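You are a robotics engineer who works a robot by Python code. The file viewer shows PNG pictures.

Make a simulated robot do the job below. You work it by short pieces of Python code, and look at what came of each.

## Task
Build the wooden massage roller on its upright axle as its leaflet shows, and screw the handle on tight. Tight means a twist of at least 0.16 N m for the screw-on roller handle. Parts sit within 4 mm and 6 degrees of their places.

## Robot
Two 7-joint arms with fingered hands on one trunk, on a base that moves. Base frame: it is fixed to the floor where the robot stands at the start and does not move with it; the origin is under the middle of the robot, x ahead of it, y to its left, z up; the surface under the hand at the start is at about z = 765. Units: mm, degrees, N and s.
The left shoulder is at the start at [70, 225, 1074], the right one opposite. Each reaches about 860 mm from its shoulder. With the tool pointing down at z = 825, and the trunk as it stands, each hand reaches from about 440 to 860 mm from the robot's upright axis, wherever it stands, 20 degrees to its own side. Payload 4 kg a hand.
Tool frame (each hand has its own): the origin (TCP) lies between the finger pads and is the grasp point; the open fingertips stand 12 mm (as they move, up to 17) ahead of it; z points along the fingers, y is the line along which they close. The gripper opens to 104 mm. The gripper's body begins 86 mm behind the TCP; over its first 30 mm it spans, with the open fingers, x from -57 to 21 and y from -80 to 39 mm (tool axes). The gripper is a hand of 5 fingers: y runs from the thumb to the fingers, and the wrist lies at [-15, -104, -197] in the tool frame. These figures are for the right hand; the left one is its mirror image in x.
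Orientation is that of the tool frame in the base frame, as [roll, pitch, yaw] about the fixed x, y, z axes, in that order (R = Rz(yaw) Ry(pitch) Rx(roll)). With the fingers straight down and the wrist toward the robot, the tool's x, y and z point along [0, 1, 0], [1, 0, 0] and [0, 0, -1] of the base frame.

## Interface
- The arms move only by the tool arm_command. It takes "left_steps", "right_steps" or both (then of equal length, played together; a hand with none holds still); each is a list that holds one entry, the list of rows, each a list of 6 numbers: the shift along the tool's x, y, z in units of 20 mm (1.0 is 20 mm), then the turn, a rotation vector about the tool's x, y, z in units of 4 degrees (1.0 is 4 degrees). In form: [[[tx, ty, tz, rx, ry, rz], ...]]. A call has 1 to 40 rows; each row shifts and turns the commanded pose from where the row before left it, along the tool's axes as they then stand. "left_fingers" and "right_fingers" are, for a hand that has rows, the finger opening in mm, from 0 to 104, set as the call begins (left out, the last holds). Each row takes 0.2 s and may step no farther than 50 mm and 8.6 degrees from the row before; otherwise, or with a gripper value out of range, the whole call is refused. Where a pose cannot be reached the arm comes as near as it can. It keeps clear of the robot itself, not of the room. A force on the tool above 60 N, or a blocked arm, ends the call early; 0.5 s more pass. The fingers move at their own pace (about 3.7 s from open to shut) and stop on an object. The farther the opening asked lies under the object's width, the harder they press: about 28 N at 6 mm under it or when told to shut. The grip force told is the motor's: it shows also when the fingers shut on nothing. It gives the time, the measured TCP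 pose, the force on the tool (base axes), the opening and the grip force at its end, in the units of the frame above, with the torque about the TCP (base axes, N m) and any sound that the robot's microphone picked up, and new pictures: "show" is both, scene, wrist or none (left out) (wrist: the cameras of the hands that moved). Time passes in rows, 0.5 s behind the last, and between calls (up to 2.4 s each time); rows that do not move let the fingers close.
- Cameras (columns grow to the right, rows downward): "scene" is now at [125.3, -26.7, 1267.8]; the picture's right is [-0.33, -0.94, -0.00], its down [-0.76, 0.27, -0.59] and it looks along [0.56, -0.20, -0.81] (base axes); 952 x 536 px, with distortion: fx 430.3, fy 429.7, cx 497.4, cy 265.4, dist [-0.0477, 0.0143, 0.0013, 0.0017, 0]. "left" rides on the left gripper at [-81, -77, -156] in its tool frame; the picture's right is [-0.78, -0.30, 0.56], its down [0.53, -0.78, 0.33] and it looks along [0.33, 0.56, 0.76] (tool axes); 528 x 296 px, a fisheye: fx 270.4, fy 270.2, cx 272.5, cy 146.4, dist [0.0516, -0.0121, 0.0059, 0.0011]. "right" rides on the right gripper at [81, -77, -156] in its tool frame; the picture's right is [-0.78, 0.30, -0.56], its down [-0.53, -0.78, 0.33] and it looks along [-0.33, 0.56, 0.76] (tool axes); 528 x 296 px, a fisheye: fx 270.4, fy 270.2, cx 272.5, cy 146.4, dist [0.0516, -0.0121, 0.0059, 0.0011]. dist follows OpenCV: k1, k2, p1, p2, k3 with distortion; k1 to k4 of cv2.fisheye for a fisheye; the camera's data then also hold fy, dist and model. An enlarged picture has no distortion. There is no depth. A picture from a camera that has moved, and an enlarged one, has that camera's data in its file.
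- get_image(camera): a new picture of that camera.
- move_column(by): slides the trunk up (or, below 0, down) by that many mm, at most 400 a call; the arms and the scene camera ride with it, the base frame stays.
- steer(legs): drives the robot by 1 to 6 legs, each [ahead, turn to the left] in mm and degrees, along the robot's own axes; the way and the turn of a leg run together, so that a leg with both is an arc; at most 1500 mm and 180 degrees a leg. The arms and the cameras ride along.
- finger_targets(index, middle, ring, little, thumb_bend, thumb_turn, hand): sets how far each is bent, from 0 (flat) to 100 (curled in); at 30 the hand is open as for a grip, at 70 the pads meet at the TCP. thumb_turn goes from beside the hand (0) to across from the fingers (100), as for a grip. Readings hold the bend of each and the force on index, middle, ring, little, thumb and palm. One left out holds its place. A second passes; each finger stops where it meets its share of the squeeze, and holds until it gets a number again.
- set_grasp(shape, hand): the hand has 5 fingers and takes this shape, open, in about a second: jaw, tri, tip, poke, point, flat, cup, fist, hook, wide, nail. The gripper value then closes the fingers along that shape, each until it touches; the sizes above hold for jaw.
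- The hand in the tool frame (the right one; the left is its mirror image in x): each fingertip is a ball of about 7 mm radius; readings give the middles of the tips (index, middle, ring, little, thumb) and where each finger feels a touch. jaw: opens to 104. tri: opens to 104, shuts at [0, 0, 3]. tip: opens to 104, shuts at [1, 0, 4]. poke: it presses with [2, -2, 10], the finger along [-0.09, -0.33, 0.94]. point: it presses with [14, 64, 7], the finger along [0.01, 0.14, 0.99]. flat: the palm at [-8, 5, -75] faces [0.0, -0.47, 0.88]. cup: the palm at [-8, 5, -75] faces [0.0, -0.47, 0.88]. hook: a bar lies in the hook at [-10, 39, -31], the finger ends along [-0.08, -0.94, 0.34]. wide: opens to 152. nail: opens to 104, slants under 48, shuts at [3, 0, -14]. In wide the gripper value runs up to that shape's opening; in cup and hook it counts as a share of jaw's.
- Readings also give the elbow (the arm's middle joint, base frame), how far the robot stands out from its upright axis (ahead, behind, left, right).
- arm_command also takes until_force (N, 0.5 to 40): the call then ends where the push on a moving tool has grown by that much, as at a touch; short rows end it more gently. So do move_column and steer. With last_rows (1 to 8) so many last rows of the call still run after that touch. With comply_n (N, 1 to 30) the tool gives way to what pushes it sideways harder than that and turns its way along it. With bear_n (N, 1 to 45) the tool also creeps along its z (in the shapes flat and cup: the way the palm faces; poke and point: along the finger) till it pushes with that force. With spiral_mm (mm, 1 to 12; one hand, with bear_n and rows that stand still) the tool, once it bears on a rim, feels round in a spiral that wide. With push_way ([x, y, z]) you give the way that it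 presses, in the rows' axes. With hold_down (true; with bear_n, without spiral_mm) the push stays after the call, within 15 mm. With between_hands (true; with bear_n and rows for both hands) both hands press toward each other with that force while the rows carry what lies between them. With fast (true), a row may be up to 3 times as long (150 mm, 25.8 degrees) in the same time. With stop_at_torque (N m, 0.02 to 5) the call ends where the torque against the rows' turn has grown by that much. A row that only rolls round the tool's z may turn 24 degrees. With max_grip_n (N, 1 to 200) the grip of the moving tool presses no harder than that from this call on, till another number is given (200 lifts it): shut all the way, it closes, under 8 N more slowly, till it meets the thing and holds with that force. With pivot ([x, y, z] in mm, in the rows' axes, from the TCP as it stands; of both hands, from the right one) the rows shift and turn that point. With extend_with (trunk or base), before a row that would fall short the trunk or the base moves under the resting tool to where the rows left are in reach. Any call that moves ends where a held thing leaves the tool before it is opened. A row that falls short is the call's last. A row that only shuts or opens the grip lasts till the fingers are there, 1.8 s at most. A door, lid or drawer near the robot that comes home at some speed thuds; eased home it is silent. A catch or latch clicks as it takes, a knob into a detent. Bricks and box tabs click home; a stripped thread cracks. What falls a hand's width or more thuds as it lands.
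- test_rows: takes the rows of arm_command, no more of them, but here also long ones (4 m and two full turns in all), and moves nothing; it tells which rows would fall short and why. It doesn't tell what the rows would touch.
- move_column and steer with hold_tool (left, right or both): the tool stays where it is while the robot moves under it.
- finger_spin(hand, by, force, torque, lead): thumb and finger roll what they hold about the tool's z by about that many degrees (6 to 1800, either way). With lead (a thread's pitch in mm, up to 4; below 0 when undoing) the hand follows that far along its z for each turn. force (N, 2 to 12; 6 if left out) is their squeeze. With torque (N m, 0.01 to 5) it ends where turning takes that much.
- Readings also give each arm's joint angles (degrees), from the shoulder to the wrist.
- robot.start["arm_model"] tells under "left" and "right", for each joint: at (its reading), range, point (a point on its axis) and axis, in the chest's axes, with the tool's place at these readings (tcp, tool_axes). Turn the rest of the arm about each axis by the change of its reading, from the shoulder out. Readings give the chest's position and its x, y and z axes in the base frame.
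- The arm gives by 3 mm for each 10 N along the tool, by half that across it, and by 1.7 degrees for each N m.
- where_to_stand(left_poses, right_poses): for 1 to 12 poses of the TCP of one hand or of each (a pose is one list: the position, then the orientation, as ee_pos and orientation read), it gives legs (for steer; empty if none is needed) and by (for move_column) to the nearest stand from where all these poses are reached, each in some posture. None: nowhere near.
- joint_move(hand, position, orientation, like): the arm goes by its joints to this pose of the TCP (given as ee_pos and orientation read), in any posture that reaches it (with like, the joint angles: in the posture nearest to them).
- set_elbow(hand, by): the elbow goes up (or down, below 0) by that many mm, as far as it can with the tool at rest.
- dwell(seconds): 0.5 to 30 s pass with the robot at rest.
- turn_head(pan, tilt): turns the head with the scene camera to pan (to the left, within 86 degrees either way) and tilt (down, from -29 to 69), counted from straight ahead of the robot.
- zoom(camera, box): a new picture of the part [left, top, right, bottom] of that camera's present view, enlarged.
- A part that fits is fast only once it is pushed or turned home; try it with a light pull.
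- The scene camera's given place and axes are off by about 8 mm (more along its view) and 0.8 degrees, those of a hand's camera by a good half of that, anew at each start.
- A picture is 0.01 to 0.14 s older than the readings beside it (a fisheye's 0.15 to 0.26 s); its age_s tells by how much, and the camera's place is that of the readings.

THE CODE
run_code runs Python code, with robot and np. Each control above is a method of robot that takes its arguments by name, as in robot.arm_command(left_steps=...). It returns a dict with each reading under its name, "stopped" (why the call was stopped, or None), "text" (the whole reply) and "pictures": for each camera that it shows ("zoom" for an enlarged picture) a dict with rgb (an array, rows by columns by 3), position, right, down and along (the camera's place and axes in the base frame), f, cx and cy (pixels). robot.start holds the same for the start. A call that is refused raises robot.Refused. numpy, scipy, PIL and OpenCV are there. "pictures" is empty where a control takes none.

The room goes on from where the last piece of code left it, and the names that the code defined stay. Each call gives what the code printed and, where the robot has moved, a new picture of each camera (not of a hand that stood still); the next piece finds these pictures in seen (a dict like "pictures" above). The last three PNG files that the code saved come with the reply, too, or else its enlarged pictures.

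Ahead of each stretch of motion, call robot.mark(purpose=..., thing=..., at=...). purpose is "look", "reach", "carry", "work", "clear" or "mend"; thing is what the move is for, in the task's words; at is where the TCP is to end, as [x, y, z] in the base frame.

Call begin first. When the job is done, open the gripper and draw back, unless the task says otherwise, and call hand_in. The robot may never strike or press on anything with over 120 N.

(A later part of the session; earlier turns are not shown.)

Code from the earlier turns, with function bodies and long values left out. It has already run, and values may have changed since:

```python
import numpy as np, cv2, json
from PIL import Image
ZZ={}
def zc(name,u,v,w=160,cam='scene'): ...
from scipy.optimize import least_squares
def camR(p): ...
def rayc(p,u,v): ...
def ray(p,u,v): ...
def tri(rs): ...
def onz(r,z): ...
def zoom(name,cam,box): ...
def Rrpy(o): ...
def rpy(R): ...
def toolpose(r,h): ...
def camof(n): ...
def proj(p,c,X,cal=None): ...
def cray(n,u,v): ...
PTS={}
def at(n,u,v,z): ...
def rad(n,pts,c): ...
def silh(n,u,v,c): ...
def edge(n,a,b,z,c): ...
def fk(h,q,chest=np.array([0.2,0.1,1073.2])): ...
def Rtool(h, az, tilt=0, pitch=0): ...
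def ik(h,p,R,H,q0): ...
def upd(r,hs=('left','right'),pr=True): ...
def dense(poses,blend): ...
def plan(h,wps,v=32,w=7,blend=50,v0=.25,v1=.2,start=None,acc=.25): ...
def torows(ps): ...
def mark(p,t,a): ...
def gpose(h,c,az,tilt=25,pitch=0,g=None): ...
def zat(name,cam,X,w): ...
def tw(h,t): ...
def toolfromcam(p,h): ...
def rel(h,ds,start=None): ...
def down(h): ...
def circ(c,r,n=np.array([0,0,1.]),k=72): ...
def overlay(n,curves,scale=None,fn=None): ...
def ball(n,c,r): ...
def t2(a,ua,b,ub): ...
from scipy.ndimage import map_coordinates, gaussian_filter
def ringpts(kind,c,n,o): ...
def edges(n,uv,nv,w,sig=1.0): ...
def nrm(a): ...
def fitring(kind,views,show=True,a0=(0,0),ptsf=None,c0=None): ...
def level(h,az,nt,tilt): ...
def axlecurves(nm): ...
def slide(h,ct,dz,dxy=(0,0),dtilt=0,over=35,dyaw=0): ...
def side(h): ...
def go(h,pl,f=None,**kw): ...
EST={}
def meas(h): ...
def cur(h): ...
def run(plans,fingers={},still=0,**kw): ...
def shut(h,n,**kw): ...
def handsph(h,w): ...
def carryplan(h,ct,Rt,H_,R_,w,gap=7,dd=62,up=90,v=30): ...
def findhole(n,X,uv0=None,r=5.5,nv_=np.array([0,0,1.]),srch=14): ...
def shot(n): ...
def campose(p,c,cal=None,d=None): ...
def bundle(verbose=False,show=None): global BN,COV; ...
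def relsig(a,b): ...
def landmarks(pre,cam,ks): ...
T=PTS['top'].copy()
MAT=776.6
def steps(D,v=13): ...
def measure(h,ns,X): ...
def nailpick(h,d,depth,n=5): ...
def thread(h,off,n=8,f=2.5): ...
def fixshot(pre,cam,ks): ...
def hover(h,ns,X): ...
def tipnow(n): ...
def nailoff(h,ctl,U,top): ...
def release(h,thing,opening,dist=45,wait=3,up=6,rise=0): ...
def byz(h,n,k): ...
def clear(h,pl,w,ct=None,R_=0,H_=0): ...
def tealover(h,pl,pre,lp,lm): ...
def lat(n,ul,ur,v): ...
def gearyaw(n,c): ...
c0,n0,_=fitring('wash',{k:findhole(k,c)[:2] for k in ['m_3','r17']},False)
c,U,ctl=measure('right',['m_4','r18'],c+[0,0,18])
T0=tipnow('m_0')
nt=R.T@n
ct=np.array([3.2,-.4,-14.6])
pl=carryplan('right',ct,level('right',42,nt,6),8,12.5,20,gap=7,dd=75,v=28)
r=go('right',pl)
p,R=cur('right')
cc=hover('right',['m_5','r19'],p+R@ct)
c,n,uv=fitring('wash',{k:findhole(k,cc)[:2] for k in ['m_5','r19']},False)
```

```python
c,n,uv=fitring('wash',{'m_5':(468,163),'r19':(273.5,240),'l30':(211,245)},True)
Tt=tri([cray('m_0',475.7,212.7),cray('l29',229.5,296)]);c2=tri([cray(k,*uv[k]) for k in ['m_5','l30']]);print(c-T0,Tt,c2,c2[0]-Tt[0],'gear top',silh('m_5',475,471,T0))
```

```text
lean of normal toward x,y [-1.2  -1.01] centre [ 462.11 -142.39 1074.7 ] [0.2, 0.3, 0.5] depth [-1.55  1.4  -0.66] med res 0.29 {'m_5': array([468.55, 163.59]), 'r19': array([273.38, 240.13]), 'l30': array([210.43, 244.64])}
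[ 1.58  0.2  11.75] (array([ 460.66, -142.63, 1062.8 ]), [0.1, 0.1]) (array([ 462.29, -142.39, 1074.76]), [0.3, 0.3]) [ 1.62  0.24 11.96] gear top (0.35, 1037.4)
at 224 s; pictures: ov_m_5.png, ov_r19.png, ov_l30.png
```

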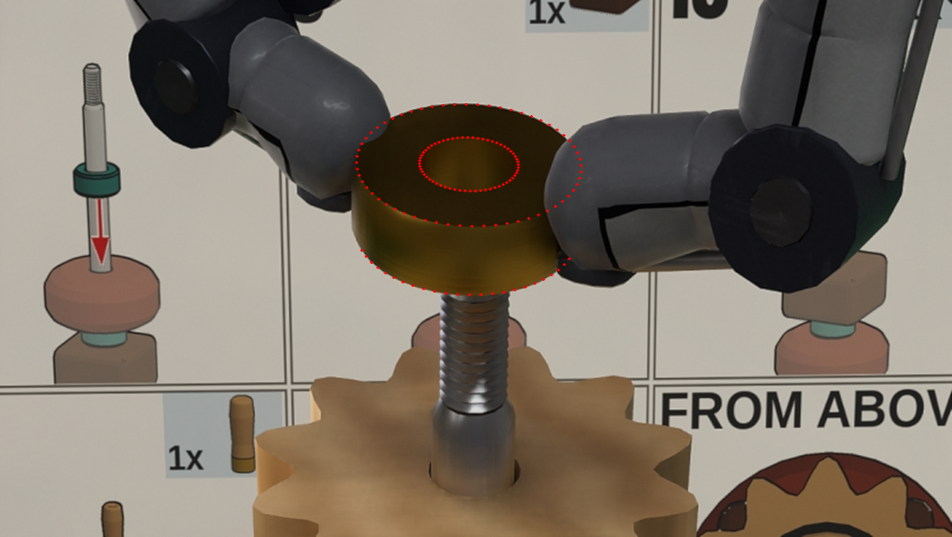

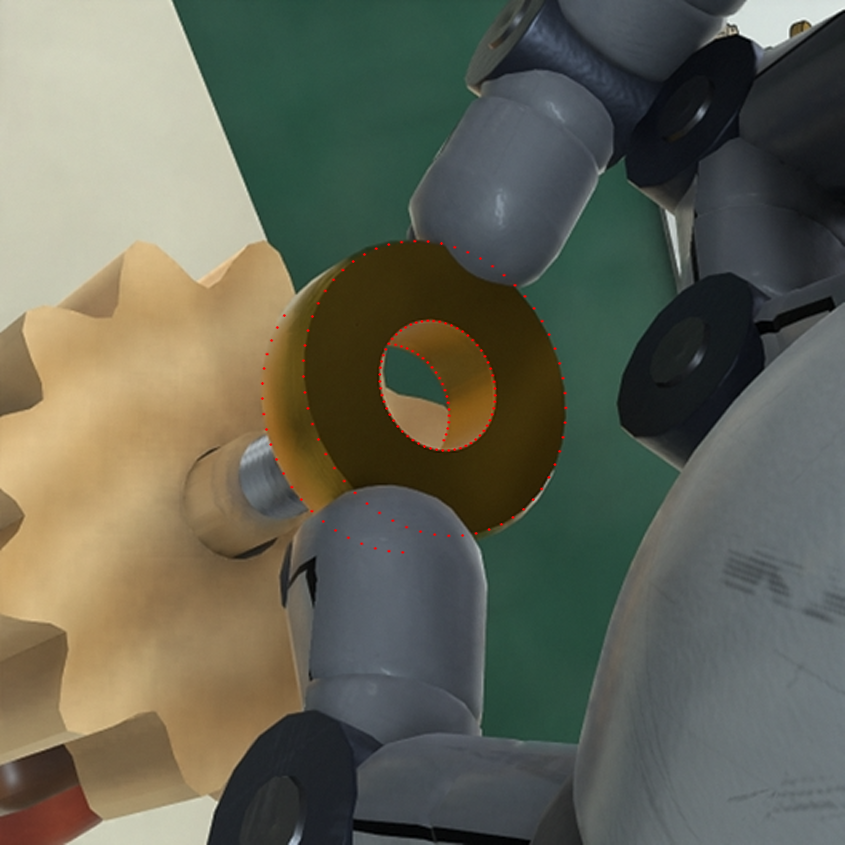

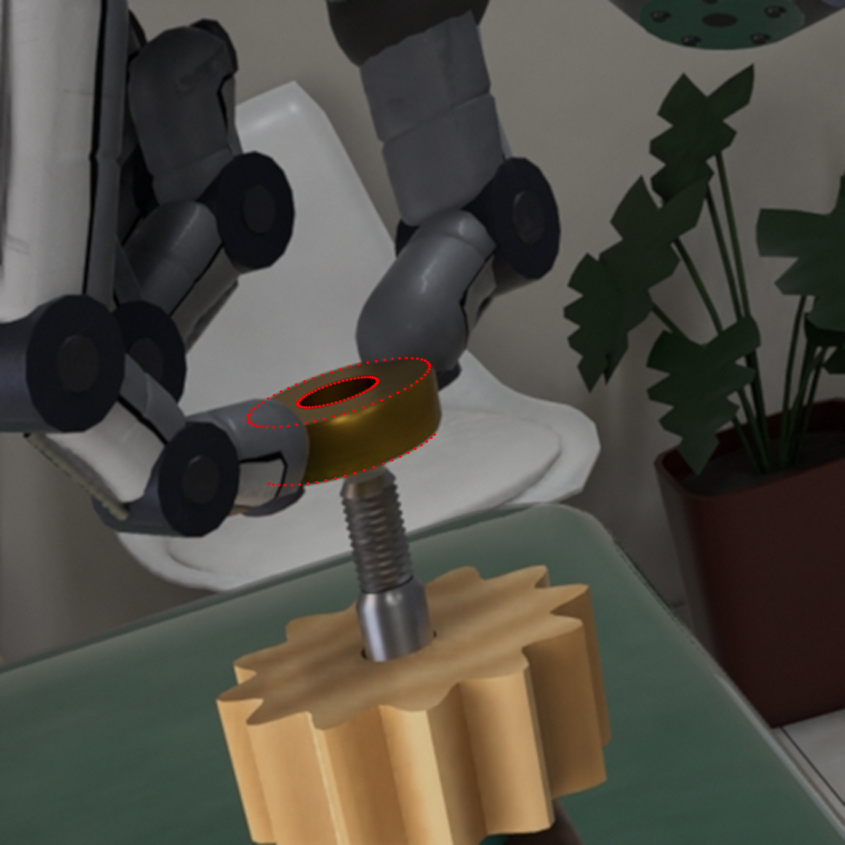

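```python
EST['right']=(meas('right')[0],cur('right')[1])
d=np.array([-1.7,-.3,0])
r=run({'right':rel('right',[d*.7+[0,0,-1],d*.3+[0,0,-2]]+[[0,0,-4]]*5+[[0,0,-2.8],[0,0,-1.7]])},until_force=2.5)
zat('m_6','scene',T+[0,0,-15],140);zoom('l31','left',[295,20,385,110])
```

```text
rows 9
t 225.9 stopped: None {'right_touch': [[2.5, 12.1, -11.0], None, None, None, [1.9, -14.4, -12.2]], "right joints allow a turn about the tool's z of": [180.0, -170.0]}
  right [462.1, -144.2, 1034.2] [-178.6, -6.7, 131.9] F [-0.3, 0.4, 0.3] T [0.02, 0.02, -0.01] w 21.1 g 4.8 ff [5.7, 0.0, 0.1, 0.0, 5.1, 0.0]
   tips [[2.6, 17.5, -13.8], [-9.1, -3.6, -56.7], [-25.0, -5.0, -64.1], [-36.6, -6.0, -68.8], [3.0, -19.6, -15.4]] q [86.5, 52.2, -55.5, 115.5, 94.0, -84.2, 24.4] chest 1075.8
  meas-pred [-0.32  0.67  0.83]
at 226 s; pictures: scene, right, 541_zoom.png, 542_zoom.png
```

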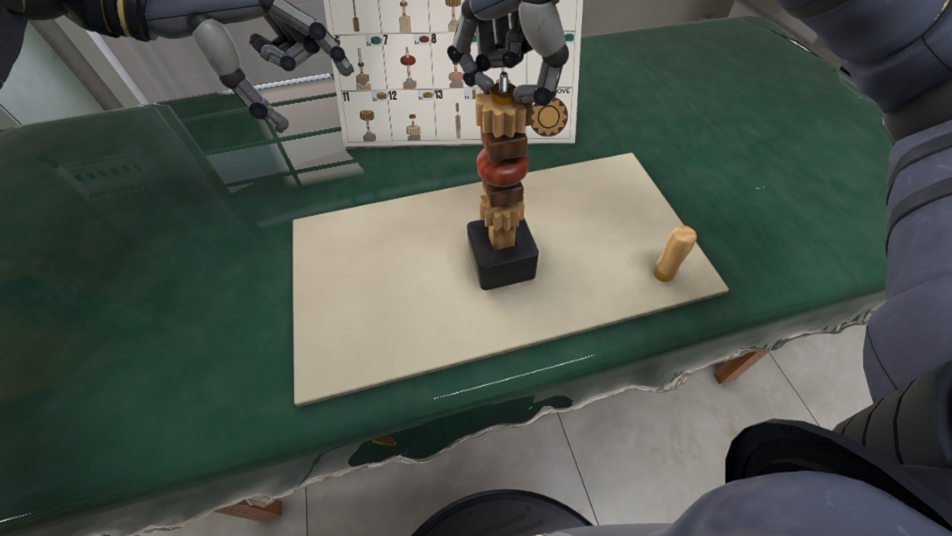

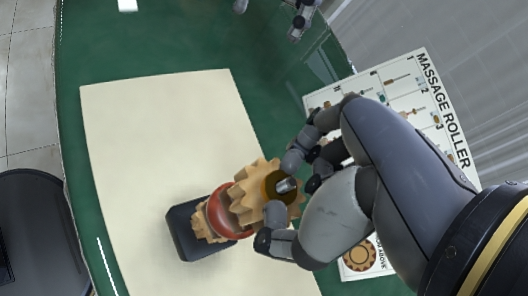

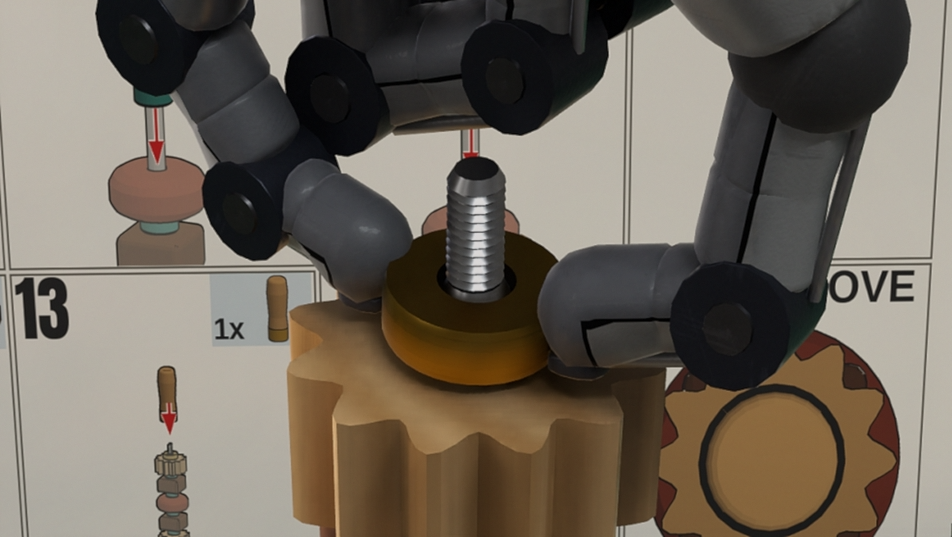

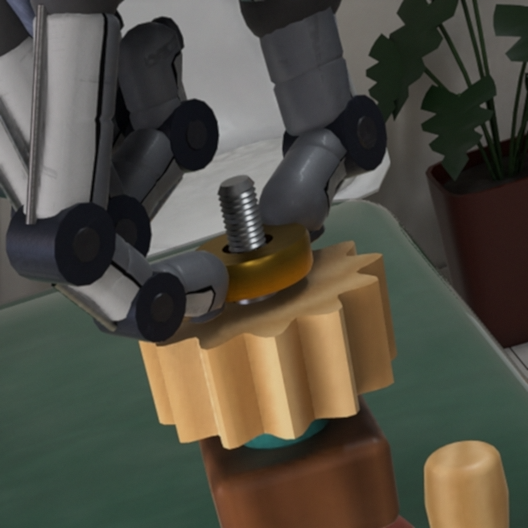

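```python
zc('n_h',675,253,160)
F=np.array([at('a_handle',u,v,MAT+.8) for u,v in [(373,392),(378,415),(392,432),(415,447),(445,454),(470,450),(485,441)]])
s=least_squares(lambda x:np.linalg.norm(F[:,:2]-x[:2],axis=1)-x[2],[370,-351,14]);print(s.x);Hc=np.r_[s.x[:2],0]
print(t2('a_handle',(566,163),'r0_b',(238,381)))
print([silh('a_handle',u,v,Hc) for u,v in [(376,378),(395,337),(423,297),(440,252),(465,190),(497,145)]])
print([silh('a_handle',u,v,Hc) for u,v in [(498,430),(519,394),(535,352),(570,305),(610,252),(630,203)]])
zat('l32','left',[370,-351,825],60)
im=ZZ['a_top']['rgb'].astype(float).mean(2)[150:232,462:480].mean(1)
from scipy.signal import find_peaks
pk=find_peaks(-gaussian_filter(im,1),prominence=8)[0]+150;zs=[silh('a_top',471,v,T-[3.8,-1.3,0])[1] for v in pk];print(pk,zs)
```

```text
[ 367.15 -350.14   14.27]
(array([ 367.91, -350.47,  865.05]), [0.2, 0.2])
[(-14.38, 777.4), (-14.77, 793.7), (-13.3, 810.2), (-14.46, 826.1), (-15.7, 847.0), (-14.05, 862.9)]
[(15.24, 779.7), (15.15, 794.4), (13.5, 809.5), (14.78, 828.1), (16.23, 848.1), (14.65, 863.3)]
[159 166 174 182 189 197 205 212 220 227] [1060.0, 1058.9, 1057.6, 1056.3, 1055.2, 1053.8, 1052.5, 1051.4, 1050.0, 1048.8]
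at 226 s; pictures: 544_zoom.png, 546_zoom.png
```

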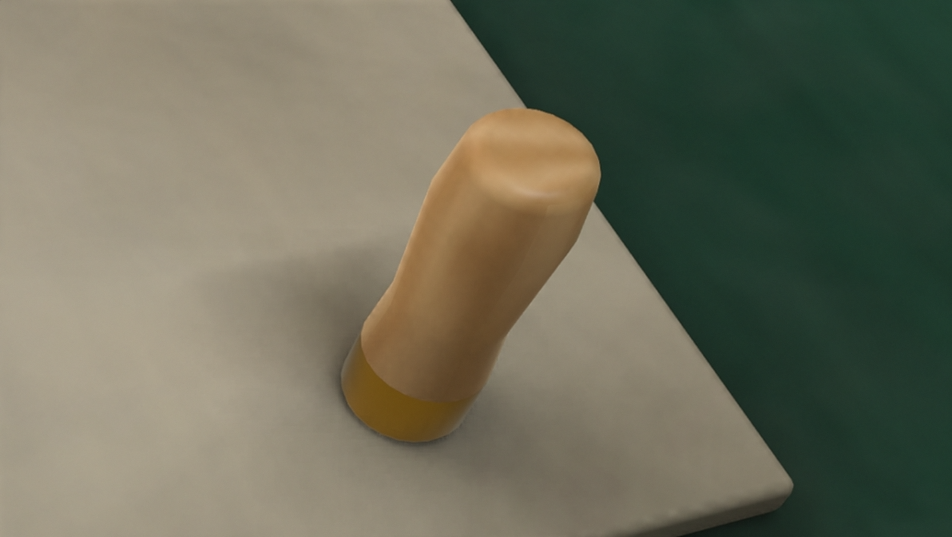

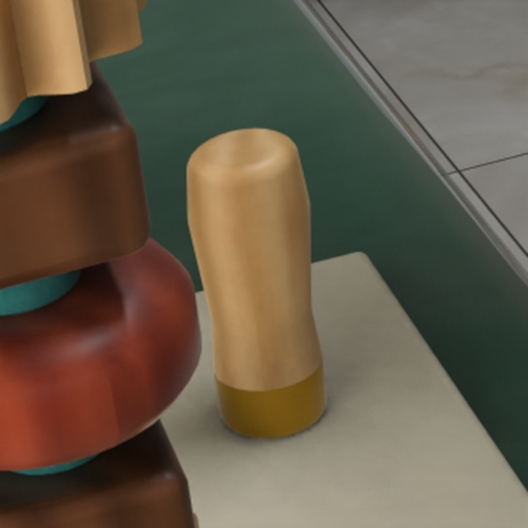

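```python
STACK=1046
p,R=cur('right');wp=p+side('right')*28+[0,0,34]
mark('clear','brass washer',wp)
pl=[(p+[0,0,.5*i],R) for i in range(3)]+plan('right',[(wp,R)],v=18,v0=.25,v1=.5,start=(p+[0,0,1.5],R))
r=go('right',pl,38)
Hc=np.array([367.8,-350.3,866.6]);tg=gpose('right',Hc+[0,0,4],65,0,g=np.array([0.3,-1.2,3.7]))
mark('reach','screw-on roller handle',tg[0]-[0,0,22])
r=upd(robot.set_grasp(shape='tip',hand='right'),('right',))
pl=plan('right',[(np.array([470,-285,1055.]),Rtool('right',48,4)),(tg[0]+[8,0,65],tg[1]),tg],blend=[50,35]);cl=clear('right',pl,104);print(cl);assert min(cl)>12
r=go('right',pl,52)
zat('n_1','scene',T-[0,0,25],170)
zat('n_2','scene',Hc-[0,0,15],170);zoom('r20','right',[170,120,340,290])
p,R=cur('right');print(p,tg[0],rpy(R))
def hmodel(top,n=np.array([0,0,1.])): return [circ(top-n*z,r_,n,48) for z,r_ in [(0,11.5),(3.5,14.4),(19.5,16),(74,15),(89,15)]]
for nm in ['n_2','r20']: overlay(nm,hmodel(Hc))
Image.fromarray(ZZ['n_1']['rgb']).save('n1.png')
```

```text
rows 8
t 228.7 stopped: None {"right joints allow a turn about the tool's z of": [170.0, -110.0]}
  right [481.4, -163.4, 1066.9] [-178.6, -6.8, 131.9] F [-0.1, 1.3, -0.5] T [-0.01, 0.0, 0.0] w 37.9 g 0.0 ff [0.0, 0.1, 0.0, 0.0, 0.1, 0.1]
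   tips [[1.9, 26.6, -14.0], [-9.1, -4.3, -47.0], [-24.9, -6.4, -56.5], [-36.3, -8.3, -62.1], [1.5, -27.1, -15.1]] q [89.7, 51.0, -53.9, 108.0, 96.8, -88.2, 19.4] chest 1075.8
  meas-pred [ 0.26  1.37 -0.8 ]
t 229.6 stopped: None {}
  right [481.4, -163.3, 1066.9] [-178.6, -6.7, 131.9] F [0.2, -0.3, 0.3] T [-0.01, 0.01, 0.01] w 92.5 g 0.0 ff [0.0, 0.0, 0.0, 0.0, 0.0, 0.0]
   tips [[0.1, 56.8, 2.5], [-9.1, -4.3, -47.0], [-24.9, -6.4, -56.5], [-36.3, -8.3, -62.1], [1.2, -57.9, 1.9]] q [89.7, 51.0, -53.9, 108.0, 96.7, -88.2, 19.4] chest 1075.8
[31, 28, 28, 33, 48, 59, 61, 63, 72, 85, 97, 103, 104, 105]
rows 14
t 233.4 stopped: None {"right joints allow a turn about the tool's z of": [60.0, -160.0]}
  right [367.9, -348.5, 875.3] [-179.9, -0.1, 155.0] F [-0.1, -0.5, 0.1] T [-0.02, 0.01, 0.01] w 51.9 g 0.1 ff [0.1, 0.1, 0.0, 0.0, 0.0, 0.0]
   tips [[0.2, 32.0, 4.1], [-9.1, -4.3, -47.0], [-24.9, -6.4, -56.5], [-36.3, -8.3, -62.1], [0.6, -33.6, 2.7]] q [59.6, 98.9, -63.4, 121.2, 120.0, -58.7, -50.8] chest 1073.5
  meas-pred [-2.02  0.71  0.34]
[ 367.97 -349.13  874.4 ] [ 368.58 -349.34  874.3 ] [-179.98   -0.04  154.98]
at 233 s; pictures: scene, right, ov_n_2.png, ov_r20.png, n1.png
```

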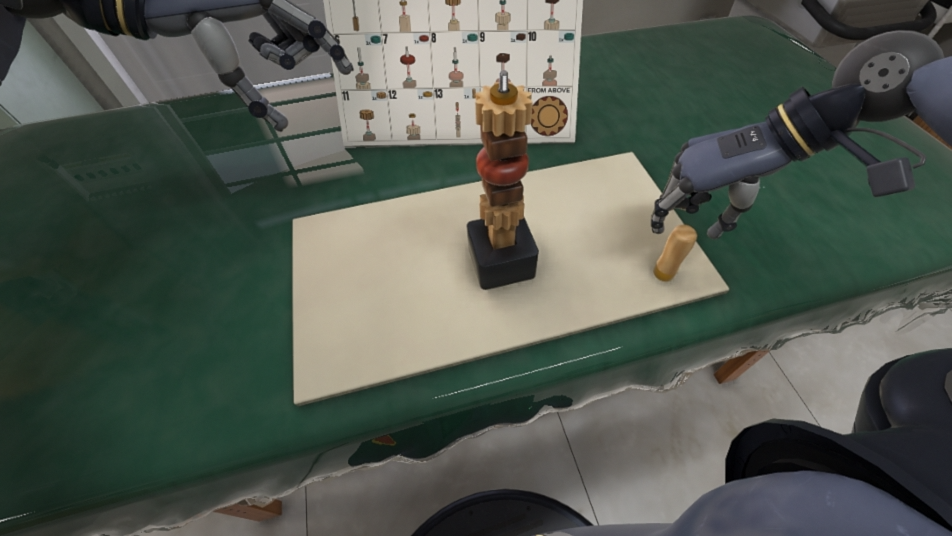

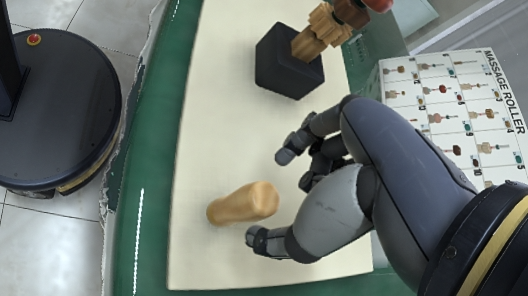

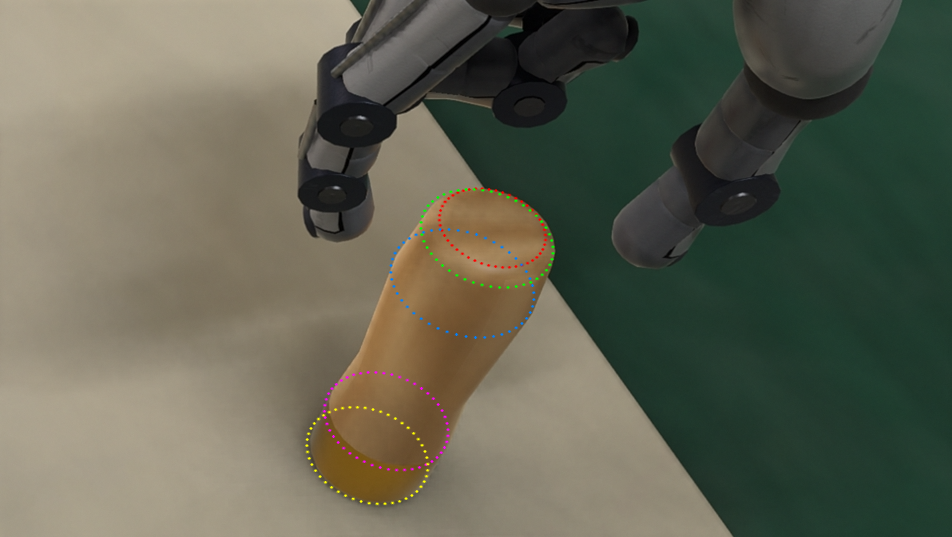

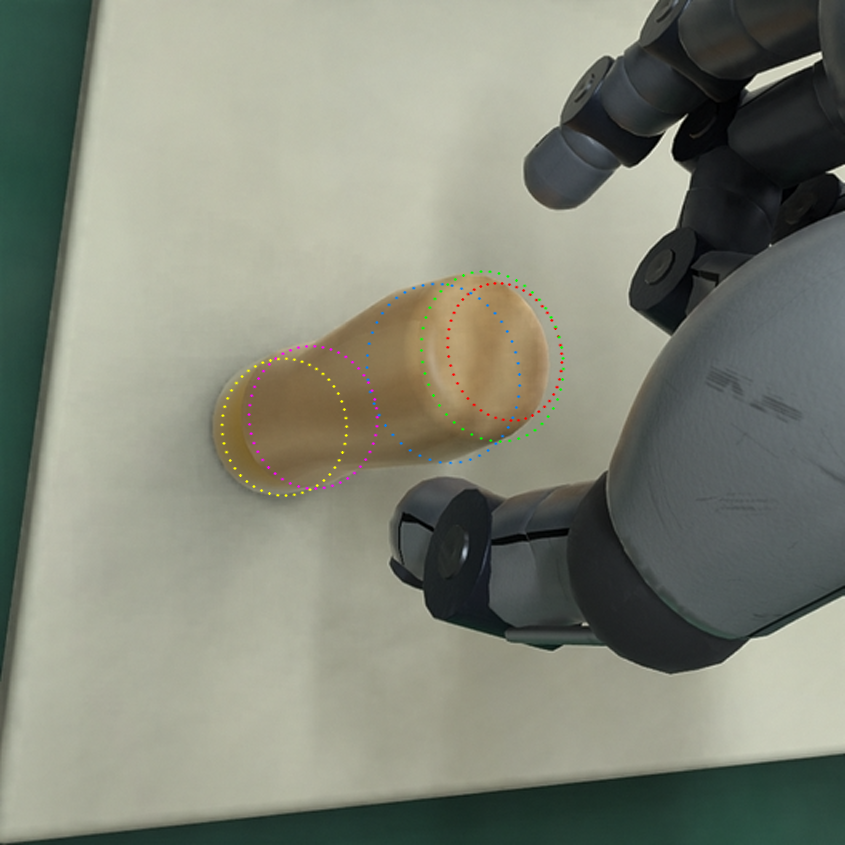

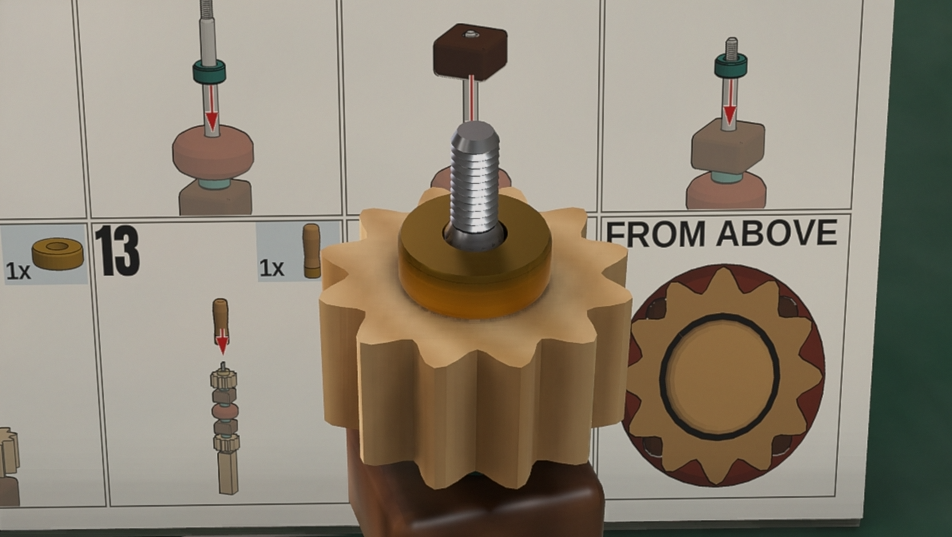

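```python
PROF=[(3.5,14.4),(19.5,16),(57,13.4),(74,15),(89,15)]
def hpts(kind,c,n,o):
    X=[];N=[]
    for z in np.r_[6:18:2,24:54:3,60:72:2,76:88:1.5]:
        cc=c-n*z;r_=np.interp(z,*zip(*PROF));d=o-cc;d=d-n*(d@n);D=np.linalg.norm(d);d/=D;s=np.cross(n,d)
        for sg in(1,-1):
            X.append(cc+r_*(sg*s*np.sqrt(1-(r_/D)**2)+d*r_/D));N.append(None)
    X=np.array(X);Tn=np.tile(n,(len(X),1))
    for z,r_,side_ in [(89.5,15,1),(74,15,1),(2.2,13.6,-1)]:
        cc=c-n*z;d=o-cc;d=d-n*(d@n);d/=np.linalg.norm(d);s=np.cross(n,d);a=np.radians(np.arange(-70,71,7))
        P=side_*np.outer(np.cos(a),d)+np.outer(np.sin(a),s);X=np.vstack([X,cc+r_*P]);Tn=np.vstack([Tn,np.cross(n,P)])
    return X,Tn
def fith(ns,c0,free=(1,1,1,1,1),show=True,ws=(12,8,5,3,3)):
    O={k:campose(ZZ[k],camof(k))[0] for k in ns};x=np.zeros(5);sg=np.where(np.array(free)>0,20,.001)
    for w in ws:
        D=[]
        for k in ns:
            X,Tn=hpts(0,c0+x[:3],nrm(x[3:]),O[k]);uv=proj(ZZ[k],camof(k),X);tg=proj(ZZ[k],camof(k),X+.01*Tn)-uv
            nv=np.c_[tg[:,1],-tg[:,0]];nv/=np.linalg.norm(nv,axis=1)[:,None];e,g=edges(k,uv,nv,w);H_,W_=ZZ[k]['rgb'].shape[:2]
            D.append((e,nv,np.clip(g/.3,0,1)*((uv>3).all(1)&(uv<[W_-4,H_-4]).all(1))))
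        def f(x):
            return np.concatenate([np.sum((proj(ZZ[k],camof(k),hpts(0,c0+x[:3],nrm(x[3:]),O[k])[0])-e)*nv,1)*g for k,(e,nv,g) in zip(ns,D)]+[np.repeat(x/sg,20)])
        s=least_squares(f,x,loss='soft_l1' if w>6 else 'cauchy',f_scale=w/4);x=s.x*np.array(free)
    c,n=c0+x[:3],nrm(x[3:]);print(ns,'top',c,'bottom',c-90*n,'lean',x[3:])
    if show:
        for k in ns: overlay(k,[hpts(0,c,n,O[k])[0]])
    return c,n
cs,_=fith(['n_2'],Hc,(1,1,0,0,0),False);fith(['n_2'],Hc,(1,1,0,1,1),False);fith(['n_2','l32'],Hc,(1,1,1,1,1),False)
cr,_=fith(['r20'],Hc,(1,1,0,0,0));pc,Rc=toolfromcam(ZZ['r20'],'right');print(pc,Rc.T@(cr-pc),R.T@(cs-p))
print([R.T@(at('n_2',u,v,870.8)-cs) for u,v in [(339,209),(649,232)]])
for a0,a1 in [(110,-70),(90,-60),(70,-80),(65,-55)]:
    ps=[cur('right'),(p+[0,0,150],Rtool('right',65)),(np.r_[T[:2],1150],Rtool('right',a0)),(np.r_[T[:2],1130],Rtool('right',a0))]+[(np.r_[T[:2],1130],Rtool('right',a)) for a in np.linspace(a0,a1,11)[1:]]+[(np.r_[T[:2],1130],Rtool('right',a)) for a in np.linspace(a1,a0,11)[1:]]
    print(a0,a1,robot.test_rows(right_steps=[torows(ps)])['text'].split('\n')[0])
```

```text
['n_2'] top [ 367.48 -350.57  866.6 ] bottom [ 367.48 -350.57  776.6 ] lean [-0. -0.]
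['n_2'] top [ 367.41 -350.63  866.6 ] bottom [ 368.53 -351.76  776.61] lean [-0.72  0.72]
['n_2', 'l32'] top [ 367.77 -351.1   866.12] bottom [ 367.47 -350.41  776.13] lean [ 0.19 -0.44]
['r20'] top [ 364.95 -350.73  866.6 ] bottom [ 364.95 -350.73  776.6 ] lean [-0.  0.]
[ 365.66 -348.71  874.19] [-0.24 -2.12  7.6 ] [-0.17 -1.51  7.8 ]
[array([ 1.78, 35.46, -4.21]), array([  1.51, -31.9 ,  -4.19])]
110 -70 every row is in reach
90 -60 every row is in reach
70 -80 every row is in reach
65 -55 every row is in reach
at 233 s; pictures: scene, ov_r20.png
```

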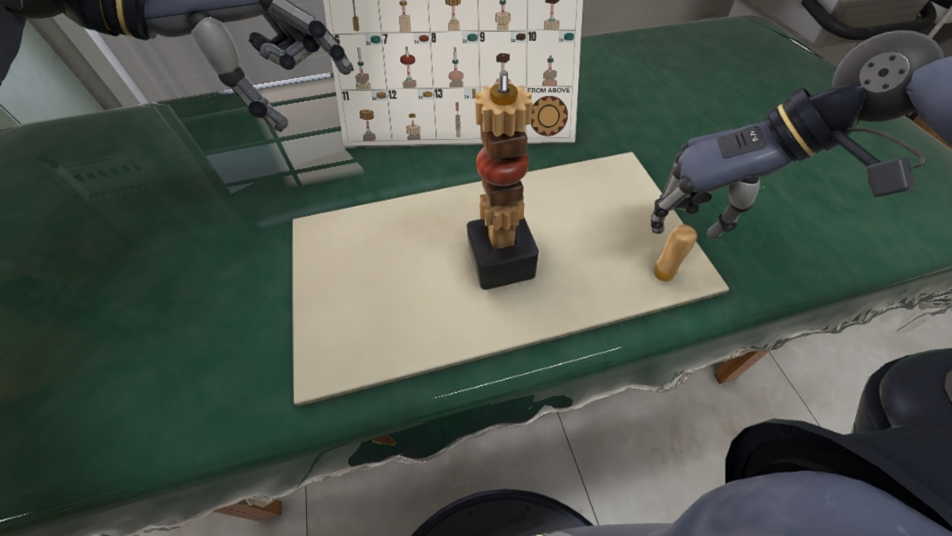

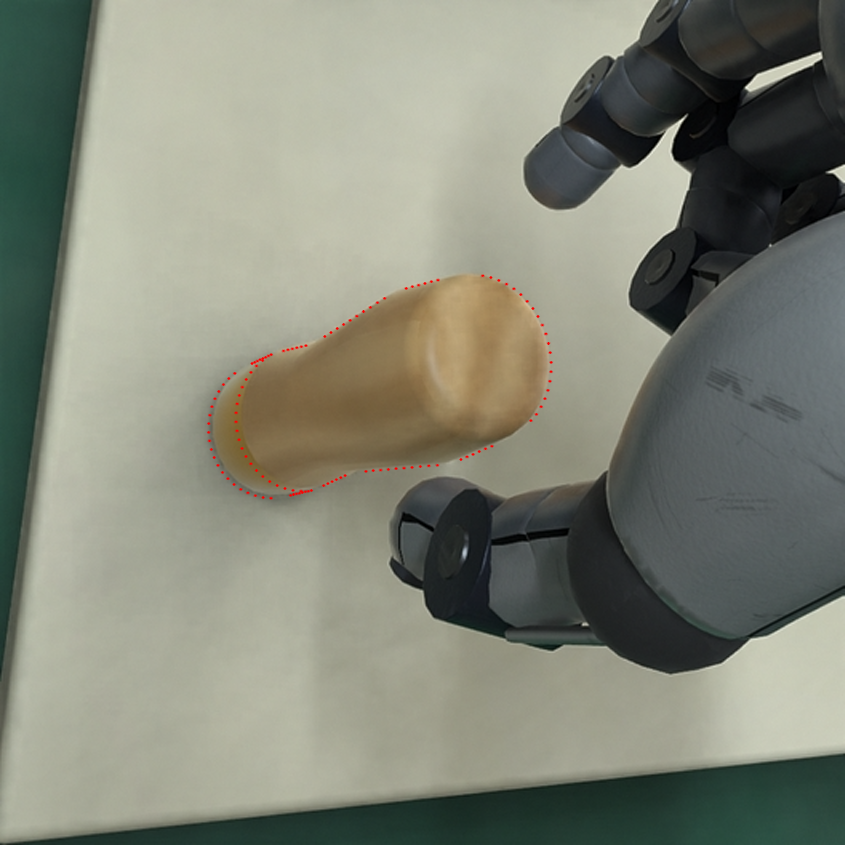

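```python
T0=tipnow('n_0');zoom('l33','left',[295,0,385,90])
p,R=cur('right');tp=p+R@[-.7,-1.2,22.7]
r=go('right',plan('right',[(tp,R)],v=10))
r=shut('right',10)
zat('n_3','scene',Hc-[0,0,30],170);zoom('r21','right',[170,120,340,290])
cs,ns_=fith(['n_3'],cs,(1,1,0,1,1));cr,nr=fith(['r21'],cs,(1,1,0,1,1));pc,Rc=toolfromcam(ZZ['r21'],'right');p,R=cur('right');print(Rc.T@(cr-pc),R.T@(cs-p))
```

```text
tip (474.61, 214.34, 1.029, 0.07) [0.14 0.31 0.  ]
rows 6
t 234.9 stopped: None {"right joints allow a turn about the tool's z of": [60.0, -160.0]}
  right [368.8, -351.0, 852.5] [-179.8, -0.1, 155.0] F [0.2, -0.1, 0.1] T [0.0, 0.0, -0.01] w 51.9 g 0.1 ff [0.0, 0.0, 0.0, 0.0, 0.0, 0.0]
   tips [[0.2, 32.0, 4.1], [-9.1, -4.3, -47.0], [-24.9, -6.4, -56.5], [-36.3, -8.3, -62.1], [0.6, -33.6, 2.7]] q [57.6, 98.4, -65.8, 120.6, 118.9, -55.4, -52.9] chest 1073.5
  meas-pred [-0.17  0.15 -0.38]
rows 1
t 236.8 stopped: None {'left_mean force': [0.06, 0.13, -0.18], 'right_mean force': [-0.11, -0.04, -0.06], 'right_touch': [[0.0, 14.9, 4.6], None, None, None, [0.9, -16.3, 3.4]], "right joints allow a turn about the tool's z of": [60.0, -160.0]}
  right [368.9, -351.0, 852.7] [-179.9, -0.1, 155.0] F [-0.1, 0.0, -0.2] T [0.0, -0.02, -0.01] w 26.9 g 9.6 ff [8.9, 0.0, 0.0, 0.0, 9.1, 0.1]
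   tips [[0.6, 19.0, 4.2], [-7.8, -3.1, -52.2], [-24.6, -7.3, -60.6], [-35.5, -7.5, -66.1], [0.4, -21.9, 2.4]] q [57.6, 98.4, -65.8, 120.7, 119.0, -55.4, -52.9] chest 1073.5
  meas-pred [-0.05  0.13 -0.04]
['n_3'] top [ 367.46 -349.81  866.6 ] bottom [ 368.67 -351.79  776.63] lean [-0.77  1.26]
['r21'] top [ 366.43 -349.8   866.6 ] bottom [ 368.14 -350.09  776.62] lean [-1.09  0.19]
[  0.89  -0.32 -15.82] [  0.77   0.31 -15.02]
at 237 s; pictures: scene, right, ov_n_3.png, ov_r21.png
```

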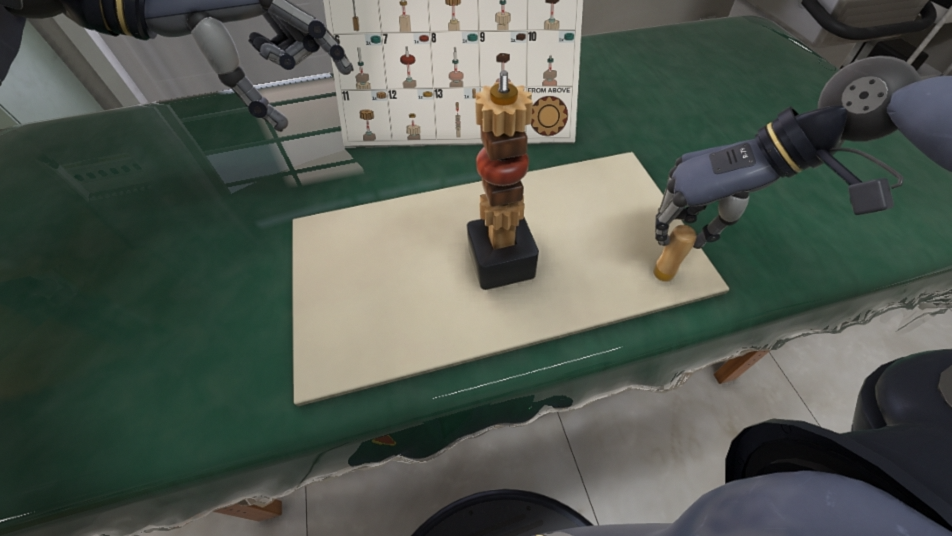

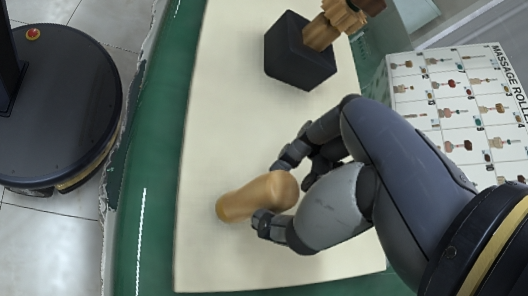

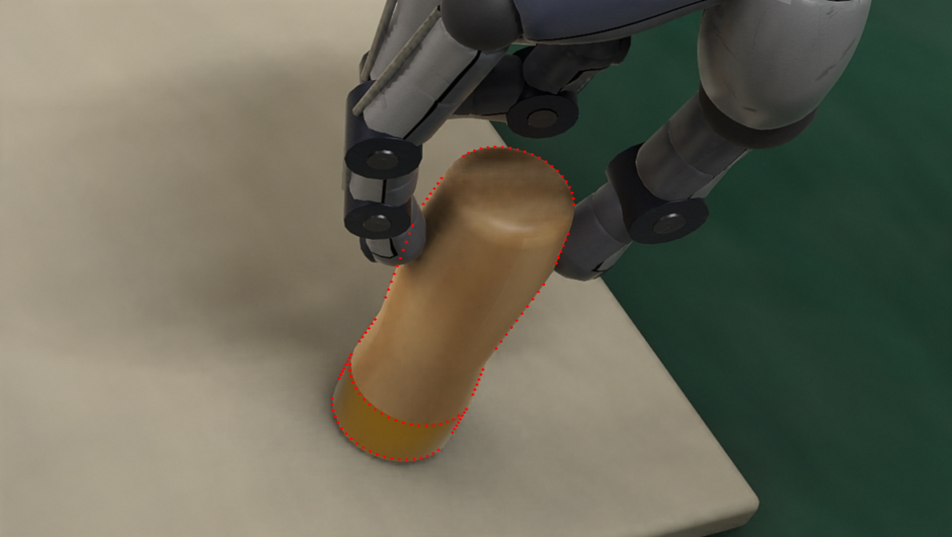

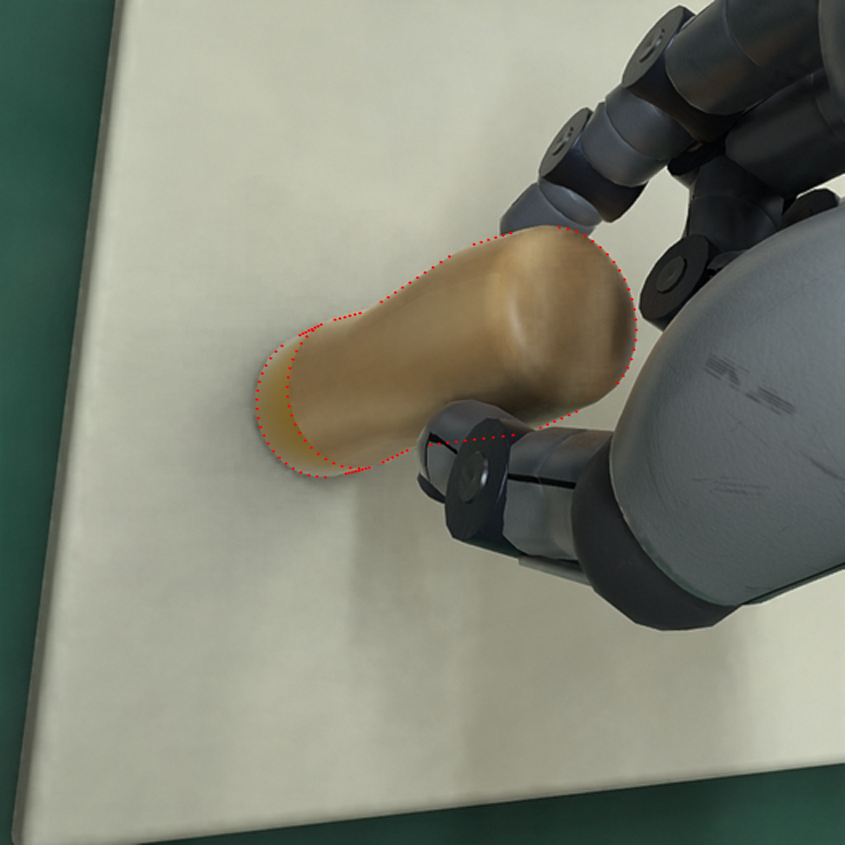

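```python
ct=np.array([.6,-.6,-15.2]);Rt=Rtool('right',100)
pl=carryplan('right',ct,Rt,90,16,28,gap=7,dd=65,v=27);assert min(clear('right',pl,28,ct,16,90)[:-2])>12
mark('carry','screw-on roller handle',np.r_[T[:2],1132])
r=go('right',pl)
zoom('o_1','scene',[400,0,610,118]);zoom('l34','left',[295,0,385,90]);zoom('r22','right',[170,120,340,290])
p,R=cur('right');c,n=fith(['o_1','l34'],p+R@ct);fith(['r22'],c,(1,1,0,1,1));print('bottom-tip',c-90*n-T0,'top-tip',c-T0, r['right_elbow'])
```

```text
clearance [144, 144, 144, 144, 140, 132, 121, 107, 93, 83, 77, 73, 68, 53, 43, 40, 27, 20, 17, 10, 7]
rows 21
t 241.5 stopped: None {'right_touch': [[0.7, 14.9, 4.6], None, None, None, [0.1, -16.0, 3.6]], "right joints allow a turn about the tool's z of": [220.0, -50.0]}
  right [461.4, -142.5, 1146.0] [-179.8, 0.1, -170.1] F [0.0, -0.2, -0.6] T [0.02, -0.01, -0.01] w 27.0 g 10.2 ff [8.9, 0.0, 0.0, 0.1, 9.0, 0.1]
   tips [[0.6, 19.0, 4.2], [-8.9, -1.5, -57.5], [-24.6, -5.0, -66.3], [-37.1, -5.2, -71.3], [1.0, -22.1, 3.2]] q [100.5, 37.2, -55.0, 84.2, 123.2, -103.4, -34.8] chest 1073.1
  meas-pred [ 0.34 -0.23 -0.29]
['o_1', 'l34'] top [ 462.54 -142.64 1161.46] bottom [ 461.34 -143.51 1071.47] lean [0.77 0.55]
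['r22'] top [ 458.8  -144.53 1161.46] bottom [ 459.76 -143.64 1071.47] lean [-0.61 -0.57]
bottom-tip [ 0.87 -0.94  8.52] top-tip [ 2.08 -0.07 98.51] [335.6, -409.4, 1136.6]
at 242 s; pictures: scene, right, ov_o_1.png, ov_l34.png, ov_r22.png
```

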